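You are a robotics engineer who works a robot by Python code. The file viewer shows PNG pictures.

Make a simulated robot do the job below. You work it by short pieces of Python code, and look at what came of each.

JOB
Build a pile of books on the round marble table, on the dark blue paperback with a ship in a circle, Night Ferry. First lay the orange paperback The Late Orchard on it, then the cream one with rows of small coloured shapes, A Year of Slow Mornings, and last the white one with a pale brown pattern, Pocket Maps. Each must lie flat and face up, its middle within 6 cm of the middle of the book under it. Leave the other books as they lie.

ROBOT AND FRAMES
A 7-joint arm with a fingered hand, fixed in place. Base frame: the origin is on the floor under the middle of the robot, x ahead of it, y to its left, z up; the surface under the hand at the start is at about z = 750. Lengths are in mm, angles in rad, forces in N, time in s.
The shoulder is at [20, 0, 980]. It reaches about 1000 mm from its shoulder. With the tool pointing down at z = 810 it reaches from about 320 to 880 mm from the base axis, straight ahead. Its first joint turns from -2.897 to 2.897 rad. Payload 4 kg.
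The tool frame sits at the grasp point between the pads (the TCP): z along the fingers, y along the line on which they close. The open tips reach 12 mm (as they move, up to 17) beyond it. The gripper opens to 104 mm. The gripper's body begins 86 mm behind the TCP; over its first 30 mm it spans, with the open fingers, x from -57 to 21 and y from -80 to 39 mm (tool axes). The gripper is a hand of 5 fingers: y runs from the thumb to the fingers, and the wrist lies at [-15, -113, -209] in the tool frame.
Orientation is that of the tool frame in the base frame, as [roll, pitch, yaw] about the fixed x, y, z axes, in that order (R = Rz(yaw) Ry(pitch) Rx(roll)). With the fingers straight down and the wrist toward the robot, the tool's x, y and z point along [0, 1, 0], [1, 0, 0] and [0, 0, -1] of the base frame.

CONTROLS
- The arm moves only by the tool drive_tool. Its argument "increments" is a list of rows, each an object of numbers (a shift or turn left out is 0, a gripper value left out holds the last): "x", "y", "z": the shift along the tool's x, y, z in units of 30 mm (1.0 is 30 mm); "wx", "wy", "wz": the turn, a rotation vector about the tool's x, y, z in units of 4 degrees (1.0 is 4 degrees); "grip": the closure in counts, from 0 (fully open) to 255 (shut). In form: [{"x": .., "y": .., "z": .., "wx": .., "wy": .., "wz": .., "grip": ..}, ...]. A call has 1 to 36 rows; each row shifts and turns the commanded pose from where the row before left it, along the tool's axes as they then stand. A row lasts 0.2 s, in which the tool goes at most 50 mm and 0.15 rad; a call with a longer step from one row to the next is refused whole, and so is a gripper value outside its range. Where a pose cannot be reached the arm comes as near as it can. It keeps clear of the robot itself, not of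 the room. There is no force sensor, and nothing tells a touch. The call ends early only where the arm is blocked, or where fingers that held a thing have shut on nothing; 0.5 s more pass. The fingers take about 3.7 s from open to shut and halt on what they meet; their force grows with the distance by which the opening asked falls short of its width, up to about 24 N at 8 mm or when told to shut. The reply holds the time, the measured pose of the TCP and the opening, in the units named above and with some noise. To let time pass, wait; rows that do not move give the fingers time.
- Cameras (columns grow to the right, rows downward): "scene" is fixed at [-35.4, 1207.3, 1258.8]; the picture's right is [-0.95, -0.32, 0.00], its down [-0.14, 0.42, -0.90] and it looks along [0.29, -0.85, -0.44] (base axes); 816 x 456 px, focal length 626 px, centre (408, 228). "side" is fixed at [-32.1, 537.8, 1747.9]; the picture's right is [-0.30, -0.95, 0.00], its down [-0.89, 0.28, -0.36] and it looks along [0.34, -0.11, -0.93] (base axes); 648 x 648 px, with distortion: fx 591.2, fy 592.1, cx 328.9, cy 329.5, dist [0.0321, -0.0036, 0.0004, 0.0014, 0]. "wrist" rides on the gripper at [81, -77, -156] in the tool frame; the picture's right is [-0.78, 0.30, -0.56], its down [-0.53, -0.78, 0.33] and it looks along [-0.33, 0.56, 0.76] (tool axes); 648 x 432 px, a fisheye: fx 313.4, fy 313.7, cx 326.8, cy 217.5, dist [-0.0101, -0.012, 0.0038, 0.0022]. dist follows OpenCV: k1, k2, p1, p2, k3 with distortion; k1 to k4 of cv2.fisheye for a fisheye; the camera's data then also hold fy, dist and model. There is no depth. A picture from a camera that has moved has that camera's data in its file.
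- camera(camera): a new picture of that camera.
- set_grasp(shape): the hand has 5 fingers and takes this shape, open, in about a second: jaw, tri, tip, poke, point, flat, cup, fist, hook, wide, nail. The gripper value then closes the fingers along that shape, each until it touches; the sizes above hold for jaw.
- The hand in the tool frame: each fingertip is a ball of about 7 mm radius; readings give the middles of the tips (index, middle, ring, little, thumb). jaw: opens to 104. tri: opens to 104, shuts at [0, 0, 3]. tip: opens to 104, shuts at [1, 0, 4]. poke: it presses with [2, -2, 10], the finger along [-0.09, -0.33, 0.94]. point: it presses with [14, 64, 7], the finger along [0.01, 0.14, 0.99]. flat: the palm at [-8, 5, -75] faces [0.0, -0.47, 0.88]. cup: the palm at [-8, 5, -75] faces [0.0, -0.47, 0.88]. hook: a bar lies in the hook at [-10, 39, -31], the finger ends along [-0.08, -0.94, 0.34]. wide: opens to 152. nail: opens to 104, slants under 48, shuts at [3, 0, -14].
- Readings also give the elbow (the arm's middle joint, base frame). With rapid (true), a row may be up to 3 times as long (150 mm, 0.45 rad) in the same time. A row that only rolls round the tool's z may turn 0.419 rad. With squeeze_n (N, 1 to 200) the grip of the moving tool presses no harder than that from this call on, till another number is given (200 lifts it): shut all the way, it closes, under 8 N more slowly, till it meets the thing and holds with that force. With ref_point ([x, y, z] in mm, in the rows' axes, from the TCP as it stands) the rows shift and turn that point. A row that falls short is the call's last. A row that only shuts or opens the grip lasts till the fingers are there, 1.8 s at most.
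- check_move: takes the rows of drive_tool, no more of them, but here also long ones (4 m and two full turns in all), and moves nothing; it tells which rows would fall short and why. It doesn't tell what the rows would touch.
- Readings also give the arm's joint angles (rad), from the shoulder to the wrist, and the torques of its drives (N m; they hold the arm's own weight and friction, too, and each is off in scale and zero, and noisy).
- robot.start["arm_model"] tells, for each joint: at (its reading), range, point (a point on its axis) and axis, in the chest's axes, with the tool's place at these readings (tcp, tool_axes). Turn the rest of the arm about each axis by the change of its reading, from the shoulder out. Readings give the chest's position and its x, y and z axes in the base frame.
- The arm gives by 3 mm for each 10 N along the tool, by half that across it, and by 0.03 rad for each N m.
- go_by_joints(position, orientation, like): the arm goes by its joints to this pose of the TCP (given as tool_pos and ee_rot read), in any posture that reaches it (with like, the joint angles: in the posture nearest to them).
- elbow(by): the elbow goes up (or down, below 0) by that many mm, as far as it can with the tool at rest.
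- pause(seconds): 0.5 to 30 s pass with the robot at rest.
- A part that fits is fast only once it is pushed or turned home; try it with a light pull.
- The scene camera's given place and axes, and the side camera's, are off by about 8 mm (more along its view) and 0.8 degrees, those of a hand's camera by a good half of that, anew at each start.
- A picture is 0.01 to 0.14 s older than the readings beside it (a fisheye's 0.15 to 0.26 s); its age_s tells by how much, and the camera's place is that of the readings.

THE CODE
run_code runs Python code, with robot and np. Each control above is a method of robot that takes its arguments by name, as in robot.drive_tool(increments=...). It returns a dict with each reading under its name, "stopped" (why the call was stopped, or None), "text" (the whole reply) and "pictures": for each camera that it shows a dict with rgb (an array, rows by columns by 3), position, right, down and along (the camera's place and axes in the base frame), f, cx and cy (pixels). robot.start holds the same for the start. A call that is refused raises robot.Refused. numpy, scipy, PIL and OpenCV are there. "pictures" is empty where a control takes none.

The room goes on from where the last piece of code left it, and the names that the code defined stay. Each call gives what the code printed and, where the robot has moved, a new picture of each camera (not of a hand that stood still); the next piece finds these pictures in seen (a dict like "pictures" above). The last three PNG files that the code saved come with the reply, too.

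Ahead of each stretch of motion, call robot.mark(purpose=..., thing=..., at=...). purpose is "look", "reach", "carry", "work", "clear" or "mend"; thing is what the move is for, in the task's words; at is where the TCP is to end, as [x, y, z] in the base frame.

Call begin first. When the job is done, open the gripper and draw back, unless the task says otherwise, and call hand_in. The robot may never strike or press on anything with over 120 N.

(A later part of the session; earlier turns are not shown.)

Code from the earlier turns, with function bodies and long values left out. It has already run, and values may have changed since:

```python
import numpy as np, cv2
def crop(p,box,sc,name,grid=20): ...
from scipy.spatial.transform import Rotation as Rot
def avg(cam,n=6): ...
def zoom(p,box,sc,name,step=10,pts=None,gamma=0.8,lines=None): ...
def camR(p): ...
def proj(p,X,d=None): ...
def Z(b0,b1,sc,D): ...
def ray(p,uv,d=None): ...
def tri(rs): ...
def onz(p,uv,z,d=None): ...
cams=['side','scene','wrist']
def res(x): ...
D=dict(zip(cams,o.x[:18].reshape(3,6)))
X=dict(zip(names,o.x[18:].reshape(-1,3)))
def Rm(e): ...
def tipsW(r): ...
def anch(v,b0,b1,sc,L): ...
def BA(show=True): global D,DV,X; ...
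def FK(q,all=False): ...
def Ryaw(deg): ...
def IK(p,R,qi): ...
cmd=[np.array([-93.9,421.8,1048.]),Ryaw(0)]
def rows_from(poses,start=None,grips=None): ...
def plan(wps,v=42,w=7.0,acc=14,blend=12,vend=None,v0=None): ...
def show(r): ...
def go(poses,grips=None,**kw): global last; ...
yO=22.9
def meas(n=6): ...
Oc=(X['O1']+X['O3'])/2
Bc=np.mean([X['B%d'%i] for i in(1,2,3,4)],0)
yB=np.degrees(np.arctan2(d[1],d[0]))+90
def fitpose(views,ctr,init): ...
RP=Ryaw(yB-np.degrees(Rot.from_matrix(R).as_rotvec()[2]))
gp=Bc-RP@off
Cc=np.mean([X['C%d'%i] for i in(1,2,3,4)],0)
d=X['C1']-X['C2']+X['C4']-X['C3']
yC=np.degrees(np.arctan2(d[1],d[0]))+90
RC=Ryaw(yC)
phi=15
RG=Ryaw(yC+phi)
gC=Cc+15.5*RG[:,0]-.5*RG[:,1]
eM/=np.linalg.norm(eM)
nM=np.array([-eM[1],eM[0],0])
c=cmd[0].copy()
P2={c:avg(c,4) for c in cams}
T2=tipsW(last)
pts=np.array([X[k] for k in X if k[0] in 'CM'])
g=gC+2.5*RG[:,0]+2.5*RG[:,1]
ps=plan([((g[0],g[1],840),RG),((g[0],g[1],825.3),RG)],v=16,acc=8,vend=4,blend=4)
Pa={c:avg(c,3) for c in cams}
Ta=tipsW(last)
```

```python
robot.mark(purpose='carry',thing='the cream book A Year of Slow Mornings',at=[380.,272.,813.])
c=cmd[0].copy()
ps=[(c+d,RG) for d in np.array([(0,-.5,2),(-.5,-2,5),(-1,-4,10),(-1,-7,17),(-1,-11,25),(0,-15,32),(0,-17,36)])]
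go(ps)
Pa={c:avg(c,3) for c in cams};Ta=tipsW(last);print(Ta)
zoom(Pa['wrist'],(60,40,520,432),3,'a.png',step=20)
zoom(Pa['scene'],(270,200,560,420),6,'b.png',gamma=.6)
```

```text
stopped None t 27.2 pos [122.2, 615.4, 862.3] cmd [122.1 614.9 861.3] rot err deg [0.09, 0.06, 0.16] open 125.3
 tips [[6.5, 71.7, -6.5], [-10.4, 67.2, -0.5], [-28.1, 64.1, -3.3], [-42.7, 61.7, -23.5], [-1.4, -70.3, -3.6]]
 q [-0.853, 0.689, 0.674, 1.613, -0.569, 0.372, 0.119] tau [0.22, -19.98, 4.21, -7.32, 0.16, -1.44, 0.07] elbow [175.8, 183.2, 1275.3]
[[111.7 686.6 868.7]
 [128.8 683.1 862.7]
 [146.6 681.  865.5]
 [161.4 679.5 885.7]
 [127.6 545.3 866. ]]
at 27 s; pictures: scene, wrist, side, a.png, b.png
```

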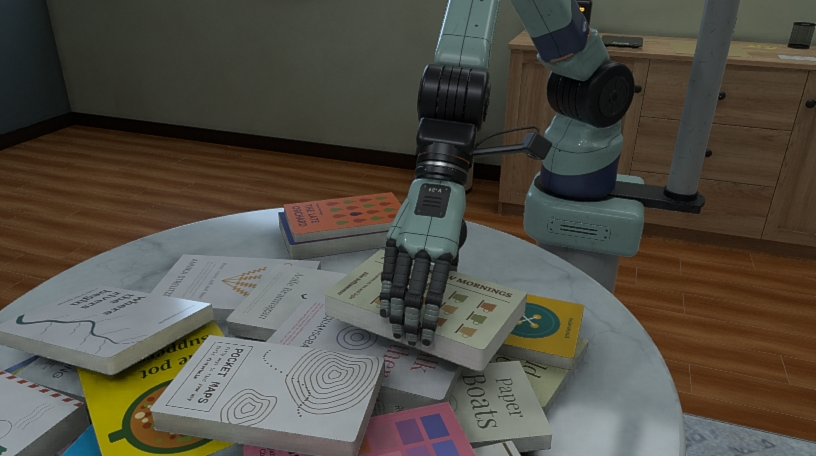

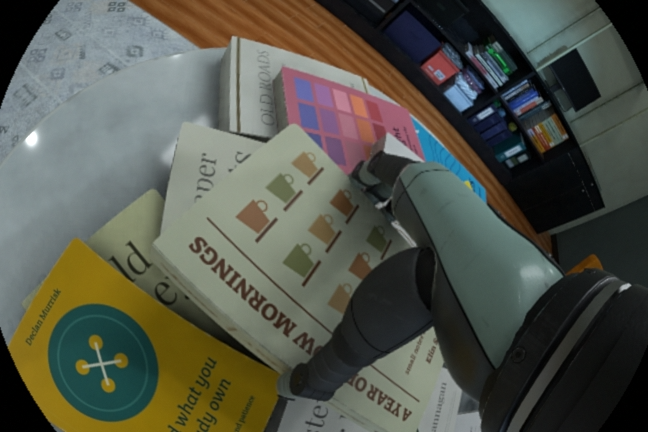

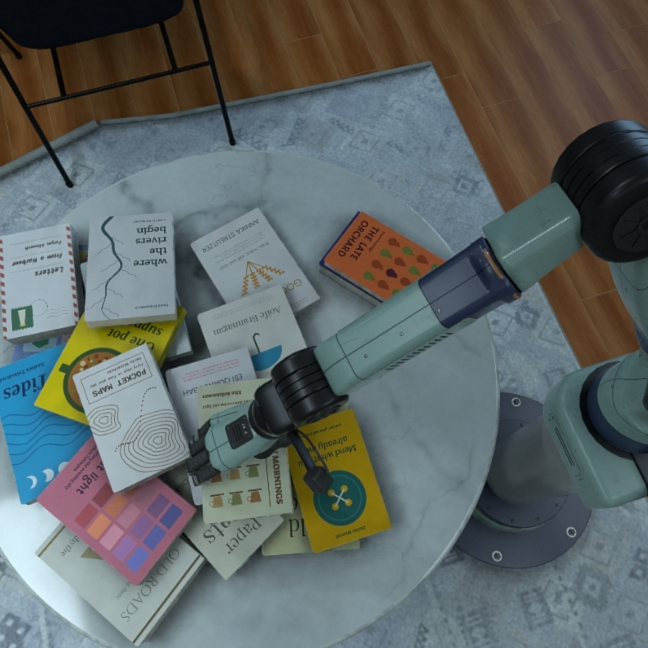

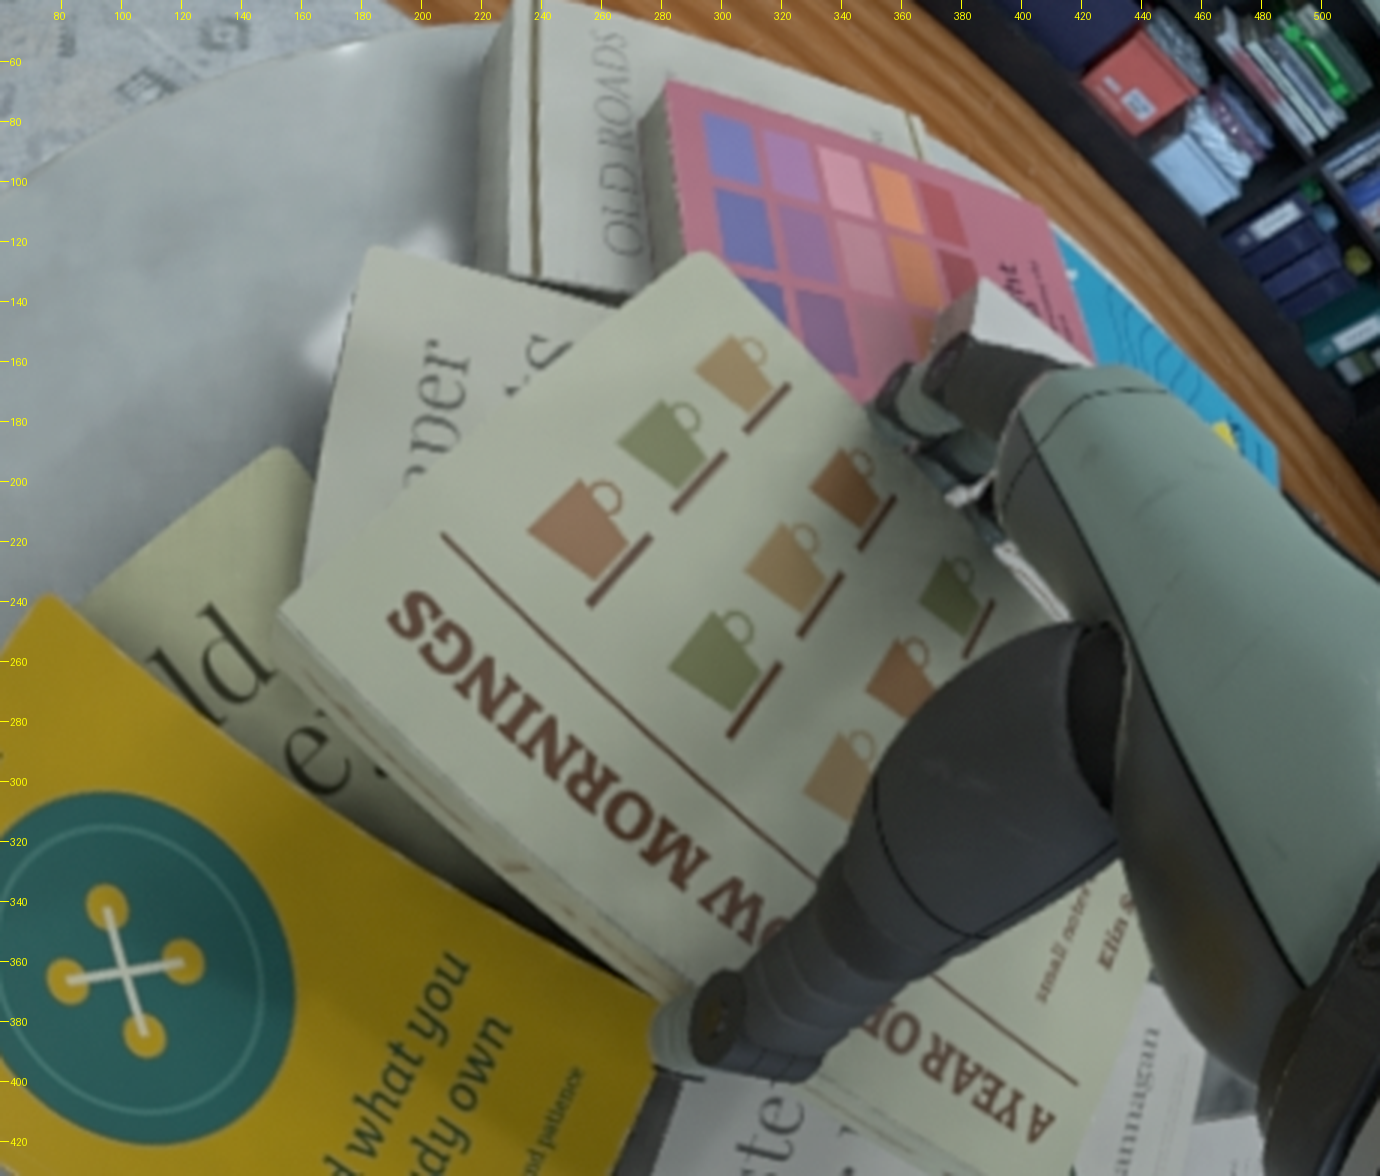

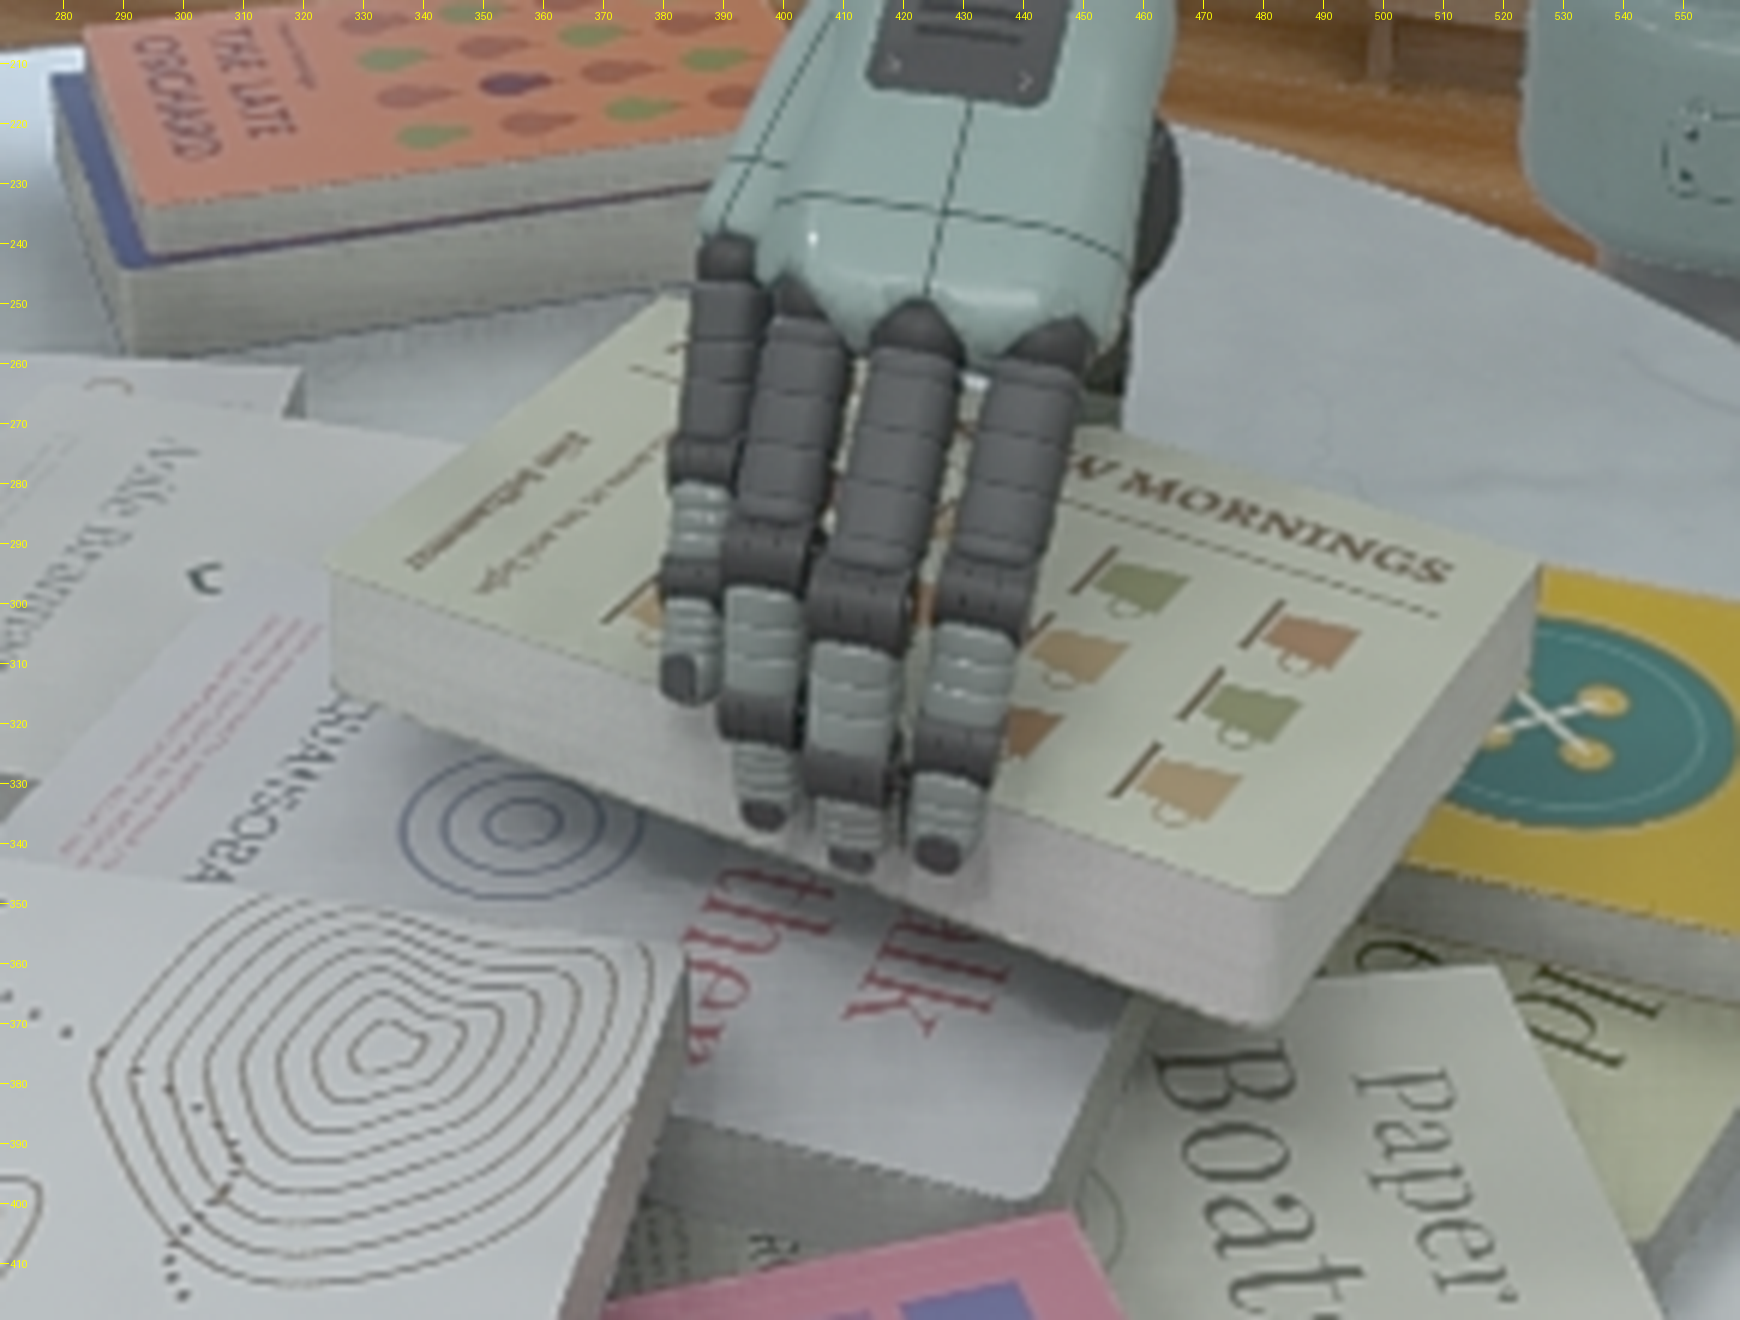

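```python
t,R=fitpose([(Pa['scene'],'scene',Z(270,200,6,dict(C2=(1541,562),C3=(1282,900),C4=(318,562),Cd=(1308,638),Ce=(1188,787)))),(Pa['wrist'],'wrist',Z(60,40,3,dict(C2=(277,608),C3=(703,245),Cd=(580,531),Ce=(736,376),Cc=(846,492),Cb=(901,685))))],Cc,np.r_[140,615,872,0,0,0])
Rt=Rm(last['ee_rot']);off=Rt.T@(t-last['tool_pos']);print(t,np.degrees(Rot.from_matrix(R).as_rotvec()),off)
Rb_in=Rt.T@R@RC   # book axes in the tool
tO,RO2=fitpose([(Pa['scene'],'scene',Z(270,200,6,dict(O2=(83,26),O1=(140,208),Op=(512,84),Og1=(431,135),Og2=(390,59),Og5=(639,108)))),(Pa['side'],'side',dict(O2=(360,211),O1=(322.5,260),Op=(391,272.5)))],Oc,np.r_[390,285,796,0,0,1.83]);print(tO,np.degrees(Rot.from_matrix(RO2).as_rotvec())+[0,0,yO])
RP=Ryaw(yB)@Rb_in.T;top=np.r_[Bc[:2],796+27.3];gp=top-RP@off;print(gp,np.degrees(Rot.from_matrix(RP@Ryaw(0).T).as_rotvec()))
ps=plan([((gp[0]-3,gp[1]+5,858),RP),((gp[0],gp[1],gp[2]-1),RP)],v=28,w=6,acc=6,blend=9,vend=2.5);print(len(ps))
print(robot.check_move(increments=rows_from(ps))['text'])
```

```text
rms 0.64
[139.1 613.2 872.1] [-0.1 -0.2  0.7] [-16.8  -3.1  -9.8]
rms 0.42
[387.8 287.  795.8] [ -0.2   0.3 127.2]
[377.9 274.3 813.6] [  0.2   0.3 141.9]
25
every row is in reach
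fingertips at the last pose, as now bent (base frame): [[318.0, 314.0, 820.0], [331.0, 325.0, 815.0], [345.0, 336.0, 816.0], [356.0, 346.0, 836.0], [434.0, 232.0, 817.0]]
at 27 s; pictures: scene, wrist, side
```

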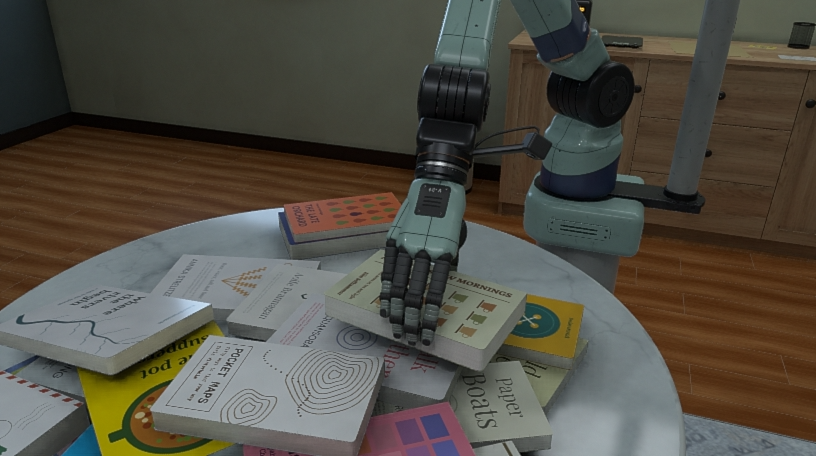

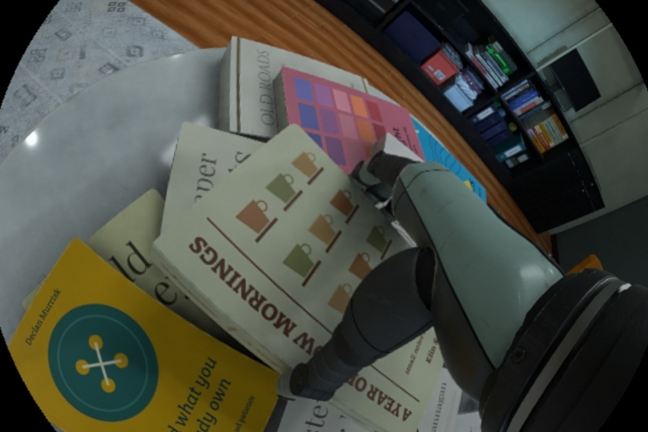

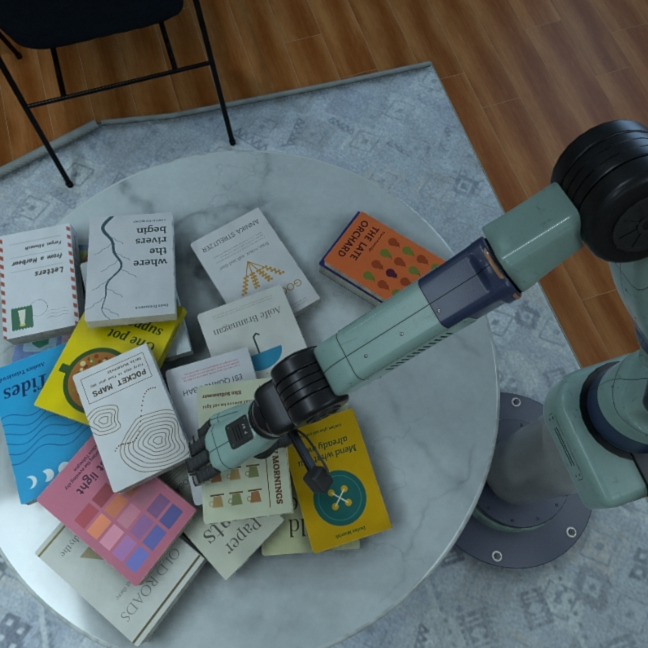

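```python
gp=gp+[-2,1,0]
robot.mark(purpose='carry',thing='the cream book A Year of Slow Mornings',at=[float(v) for v in gp])
ps=plan([((gp[0]-3,gp[1]+5,858),RP),((gp[0],gp[1],gp[2]-1.5),RP)],v=28,w=6,acc=6,blend=9,vend=2.5)
go(ps)
Pa={c:avg(c,3) for c in cams};Ta=tipsW(last);print(Ta)
zoom(Pa['scene'],(250,130,450,280),7,'b.png',gamma=.6)
pm=np.array([X[k] for k in X if k[0]=='M'])
zoom(Pa['side'],(30,300,290,530),5,'c.png',gamma=.8,pts=proj(Pa['side'],pm,D['side']))
```

```text
stopped None t 32.6 pos [375.9, 275.5, 813.5] cmd [375.9 275.3 812.1] rot err deg [-0.45, -0.05, 0.22] open 124.6
 tips [[6.5, 71.7, -6.5], [-11.1, 66.7, 0.2], [-27.4, 63.9, -0.7], [-42.7, 61.7, -23.5], [-0.6, -70.0, -3.7]]
 q [0.379, 1.22, 1.358, 1.684, -0.565, 1.189, -1.456] tau [-0.16, -16.81, 8.86, -2.07, 1.3, -0.27, 0.07] elbow [355.1, -133.1, 1110.5]
[[315.7 314.9 820.6]
 [330.5 325.6 813.8]
 [342.8 336.6 814.6]
 [354.2 347.2 837.4]
 [431.2 232.5 816.6]]
at 33 s; pictures: scene, wrist, side, b.png, c.png
```

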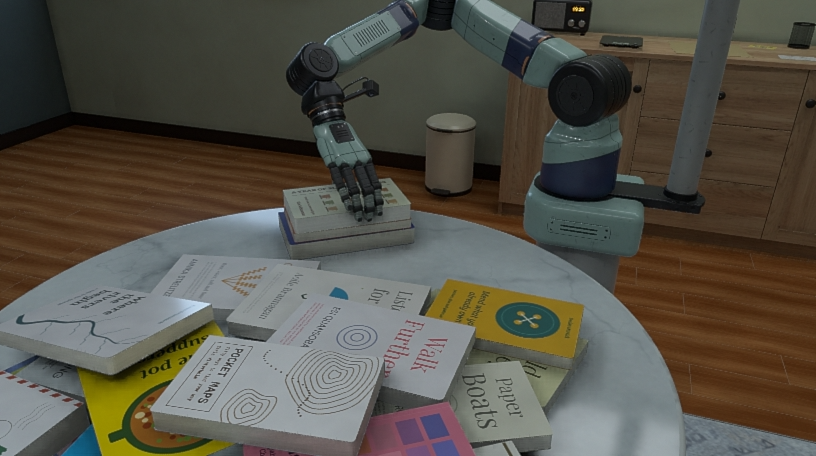

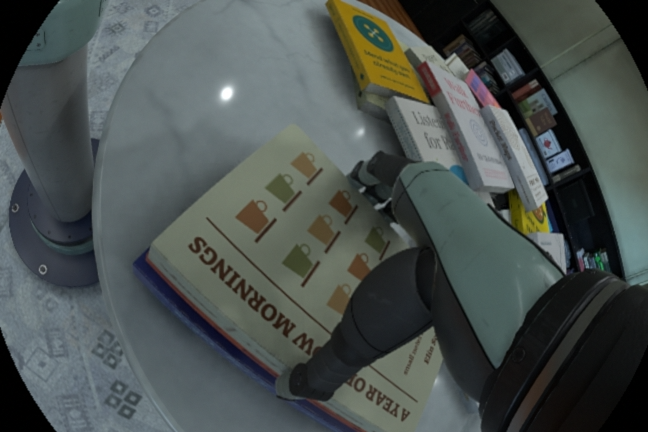

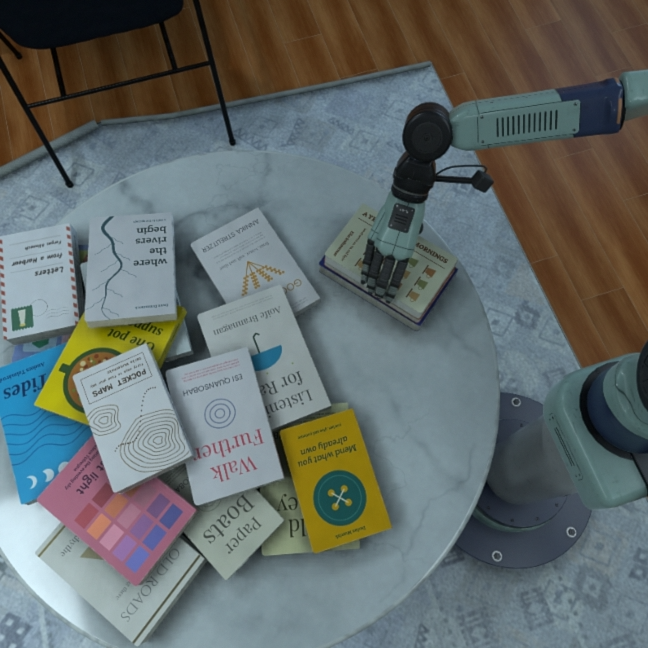

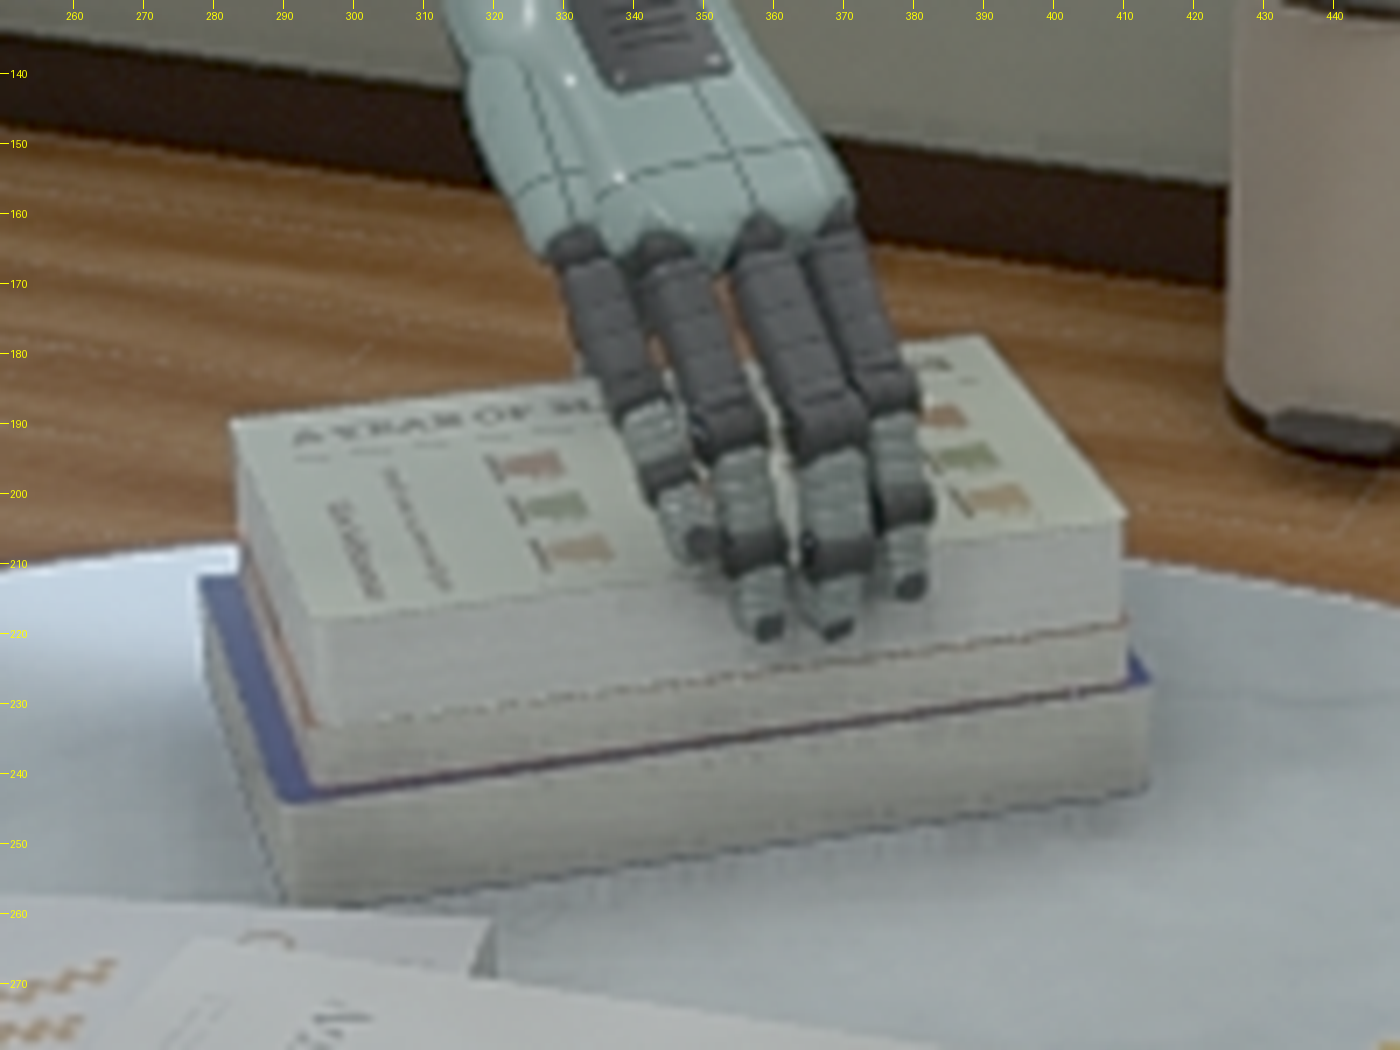

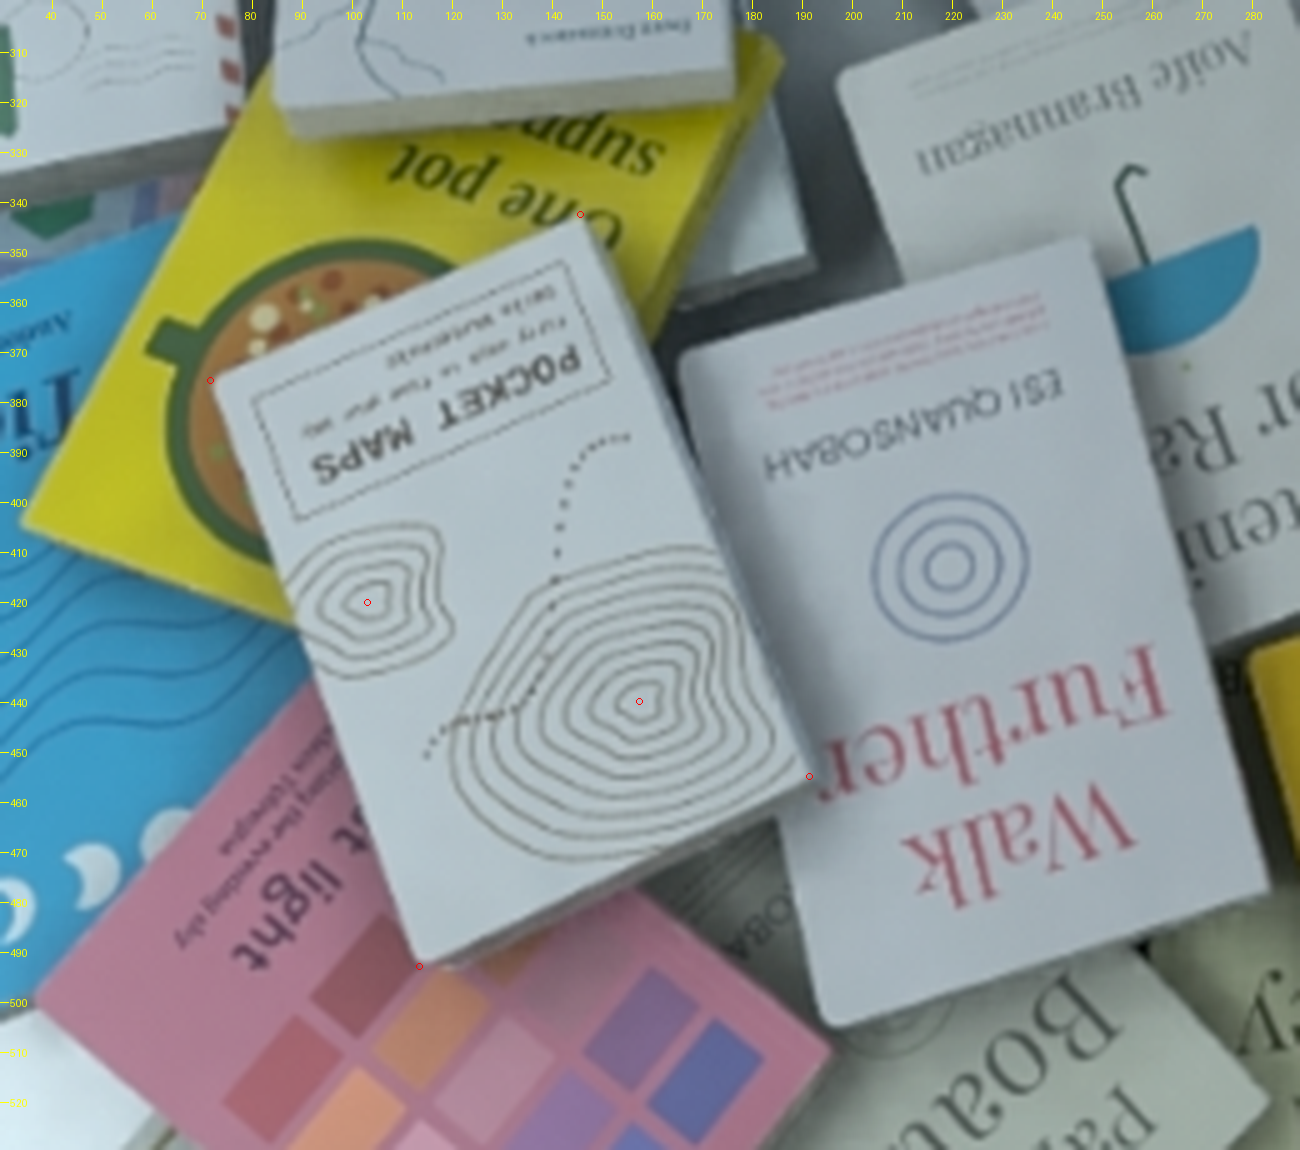

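```python
Mc=np.mean([X['M%d'%i] for i in(1,2,3,4)],0);d=X['M1']-X['M2']+X['M4']-X['M3'];yM=np.degrees(np.arctan2(d[1],d[0]))+90;RM=Ryaw(yM);print(Mc,yM)
gM=Mc+5*RM[:,0]+.5*RM[:,1]
c=cmd[0].copy()
ps=plan([((c[0],c[1],870),cmd[1]),((c[0]-25,c[1]+100,895),Ryaw(133)),((gM[0],gM[1]-2,890),RM),((gM[0],gM[1],823.5),RM)],blend=12,vend=5);print(len(ps))
print(np.array([p for p,_ in ps]))
ck=robot.check_move(increments=rows_from(ps))['text'];print(ck)
assert 'every row is in reach' in ck
robot.mark(purpose='clear',thing='the cream book A Year of Slow Mornings',at=[float(c[0]),float(c[1]),870.])
go([tuple(cmd)],grips=[0])
robot.mark(purpose='reach',thing='the white book Pocket Maps',at=[float(gM[0]),float(gM[1]),824.])
go(ps)
Pa={c:avg(c,3) for c in cams};Ta=tipsW(last);print((Ta-Mc)@RM)
zoom(Pa['wrist'],(60,40,520,432),3,'a.png',step=20,pts=proj(Pa['wrist'],np.r_[pm,Ta],D['wrist']))
zoom(Pa['scene'],(130,240,420,456),5,'b.png',gamma=.6,pts=proj(Pa['scene'],np.r_[pm,Ta],D['scene']))
```

```text
[249.6 769.  835.7] 98.14946634170506
21
[[375.9 275.3 820. ]
 [375.9 275.4 841.3]
 [373.9 283.4 869.7]
 [364.7 320.1 881.2]
 [354.9 359.  890.8]
 [344.6 398.5 894.7]
 [333.8 438.3 894.2]
 [323.  478.1 893.7]
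 [312.1 517.9 893.2]
 [301.3 557.7 892.7]
 [290.5 597.5 892.2]
 [279.7 637.3 891.7]
 [269.  676.8 891.1]
 [259.3 712.3 890.7]
 [250.9 743.2 890.2]
 [245.5 763.6 883.7]
 [244.6 767.4 864.7]
 [244.5 768.  847.2]
 [244.5 768.4 834.5]
 [244.5 768.7 826.6]
 [244.5 768.8 823.5]]
every row is in reach
fingertips at the last pose, as now bent (base frame): [[230.0, 839.0, 831.0], [247.0, 836.0, 825.0], [264.0, 836.0, 826.0], [279.0, 836.0, 848.0], [255.0, 699.0, 829.0]]
stopped None t 34.2 pos [376.0, 275.7, 813.0] cmd [375.9 275.3 812.1] rot err deg [-0.33, -0.05, 0.22] open 151.8
 tips [[6.2, 83.2, -13.5], [-10.7, 84.4, -13.3], [-28.0, 84.1, -16.8], [-46.4, 76.9, -36.9], [0.1, -84.3, -14.8]]
 q [0.377, 1.218, 1.358, 1.684, -0.567, 1.187, -1.456] tau [-0.2, -16.61, 7.39, -1.78, 0.99, -0.3, 0.13] elbow [355.1, -133.1, 1110.5]
stopped None t 38.9 pos [245.9, 769.3, 824.3] cmd [244.5 768.8 823.5] rot err deg [-0.15, -0.17, 0.09] open 151.8
 tips [[6.2, 83.2, -13.5], [-10.7, 84.4, -13.3], [-28.0, 84.1, -16.8], [-46.4, 76.9, -36.9], [0.1, -84.3, -14.8]]
 q [-0.915, 1.251, 0.888, 0.742, -0.648, 0.773, -0.333] tau [-0.35, -25.52, 4.12, -5.23, 0.35, -1.14, 0.06] elbow [244.4, 285.0, 1100.3]
[[  9.7  84.   -2.3]
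 [ -7.2  85.2  -2.2]
 [-24.5  84.9  -5.7]
 [-42.8  77.6 -25.9]
 [  3.9 -83.5  -3.2]]
at 39 s; pictures: scene, wrist, side, a.png, b.png
```

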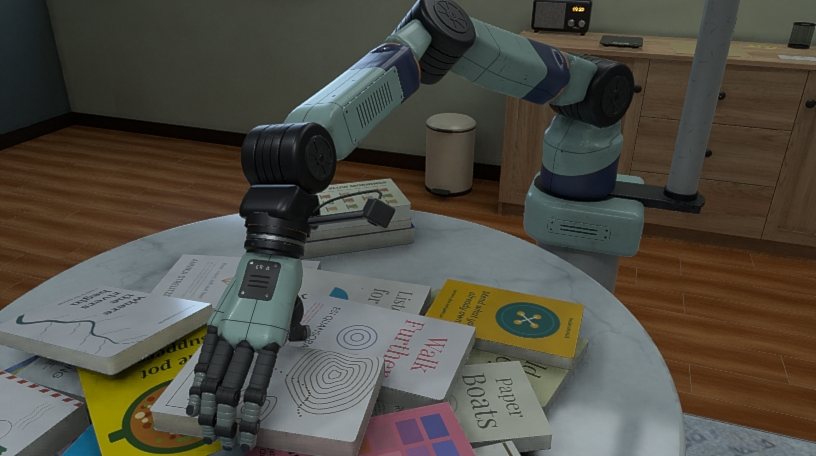

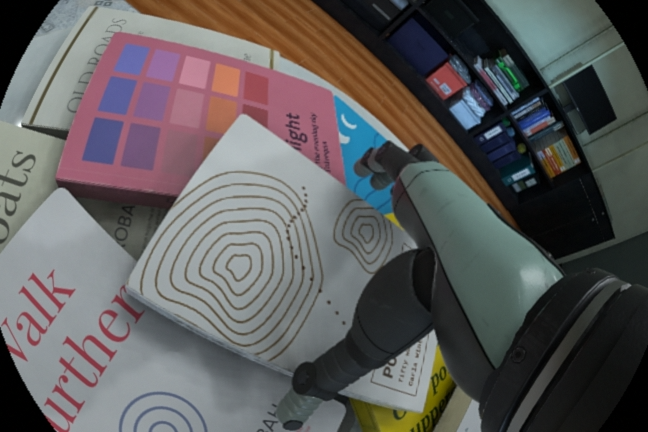

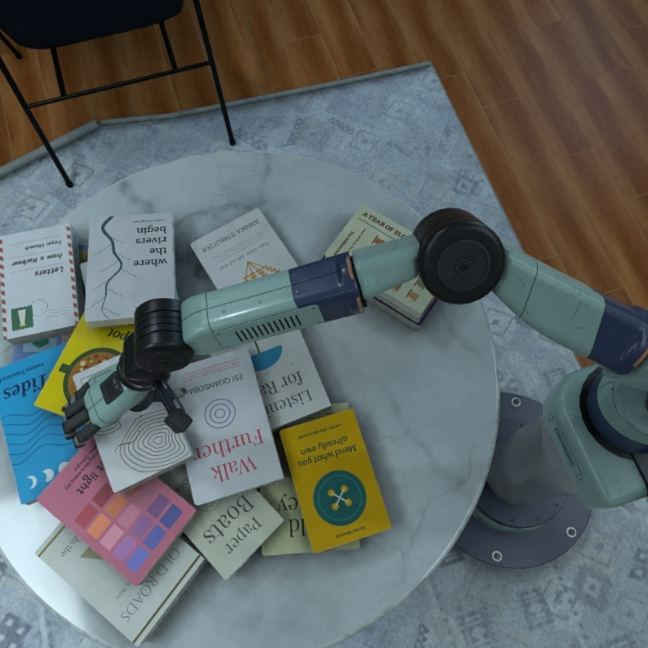

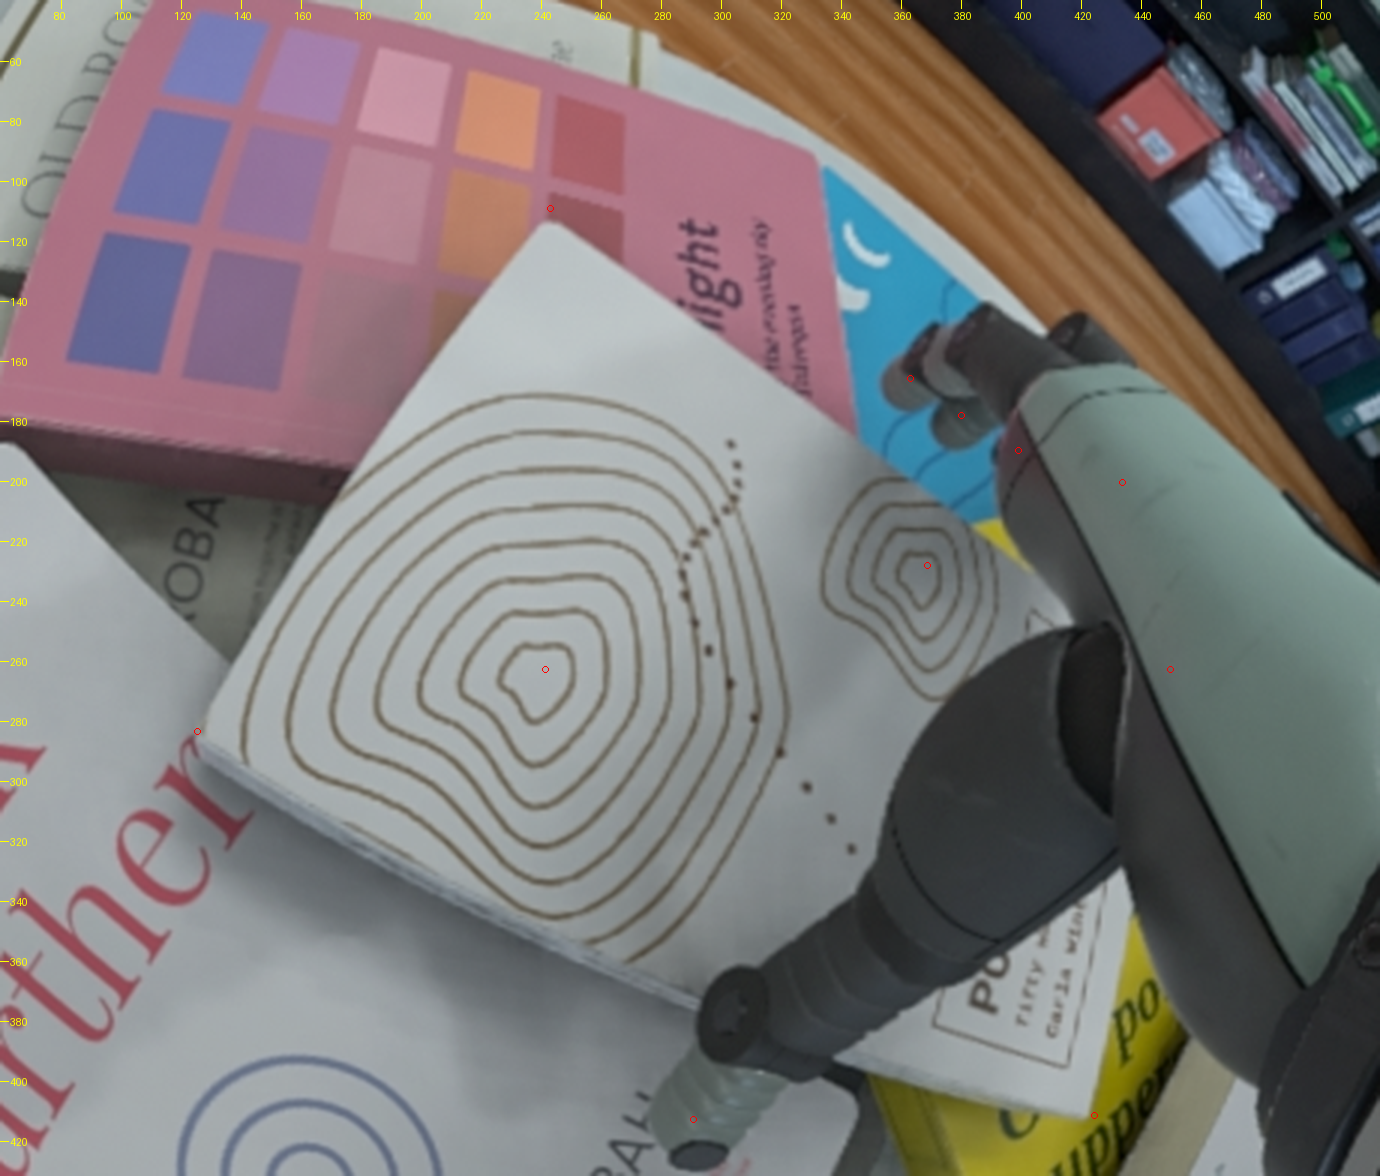

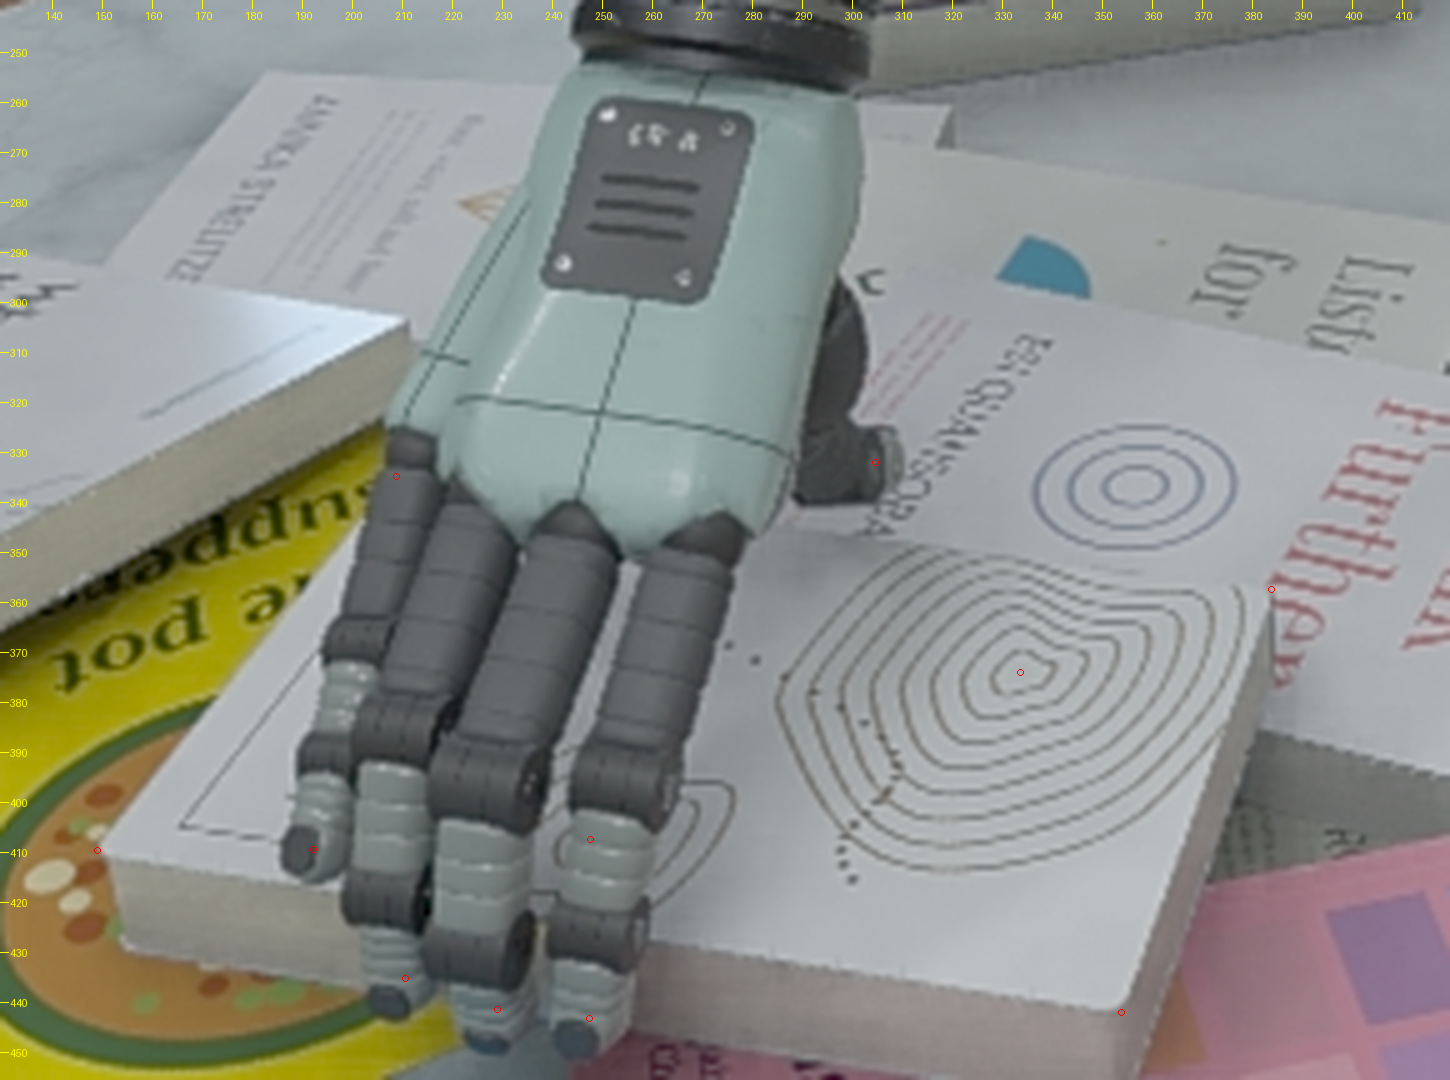

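```python
go([tuple(cmd)],grips=[255],squeeze_n=22);print((tipsW(last)-Mc)@RM)
if 110<last['opening']<130:
    robot.mark(purpose='carry',thing='the white book Pocket Maps',at=[383.,285.,837.])
    c=cmd[0].copy()
    go([(c+d,RM) for d in np.array([(0,0,3),(0,0,7),(0,-1,13),(0,-4,21),(0,-10,31),(0,-16,39),(0,-19,43)])])
Pa={c:avg(c,3) for c in cams};Ta=tipsW(last)
zoom(Pa['wrist'],(60,40,520,432),3,'a.png',step=20)
zoom(Pa['scene'],(130,240,420,456),5,'b.png',gamma=.7)
```

```text
stopped None t 41.0 pos [245.2, 770.2, 825.1] cmd [244.5 768.8 823.5] rot err deg [0.03, -0.06, -0.02] open 121.3
 tips [[6.5, 67.6, -3.2], [-10.9, 66.3, 0.0], [-28.3, 65.7, -3.2], [-42.9, 59.7, -21.1], [1.5, -67.7, -2.7]]
 q [-0.916, 1.253, 0.89, 0.735, -0.646, 0.78, -0.337] tau [-0.67, -24.79, 3.91, -3.98, 0.41, -1.03, 0.2] elbow [244.4, 285.0, 1100.3]
[[ 10.7  69.4   7.4]
 [ -6.7  68.1  10.6]
 [-24.1  67.5   7.4]
 [-38.7  61.6 -10.5]
 [  5.6 -65.9   7.8]]
stopped stopped in row 7: the held thing left the tool; the commanded pose is now the measured one t 42.7 pos [247.0, 751.3, 865.6] cmd [244.5 749.8 866.5] rot err deg [-0.21, -0.17, 0.09] open 48.3
 tips [[5.4, 38.3, 7.6], [-11.2, 44.9, 4.3], [-27.1, 55.1, -0.2], [-42.0, 49.0, -15.0], [0.7, -24.7, 6.3]]
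 q [-0.871, 1.162, 0.897, 0.82, -0.627, 0.792, -0.311] tau [0.57, -24.85, 4.26, -4.93, 0.3, -0.7, 0.05] elbow [245.2, 264.9, 1131.5]
t: 42.7
tool_pos: [247.0, 751.3, 865.6]
ee_rot: [3.138, 0.003, -3.001]
opening: 48.3
shape: wide
fingertips: [[5.4, 38.3, 7.6], [-11.2, 44.9, 4.3], [-27.1, 55.1, -0.2], [-42.0, 49.0, -15.0], [0.7, -24.7, 6.3]]
joint angles: [-0.871, 1.162, 0.897, 0.82, -0.627, 0.792, -0.311]
joint torques: [0.57, -24.85, 4.26, -4.93, 0.3, -0.7, 0.05]
elbow: [245.2, 264.9, 1131.5]
joints allow a turn about the tool's z of: [1.745, -0.524]
chest position: [-1.3, 0.1, 979.9]
chest axes: [[1.0, 0.0, 0.0], [0.0, 1.0, 0.0], [0.0, 0.0, 1.0]]
stopped in row 7: the held thing left the tool; the commanded pose is now the measured one
at 43 s; pictures: scene, wrist, side, a.png, b.png
```

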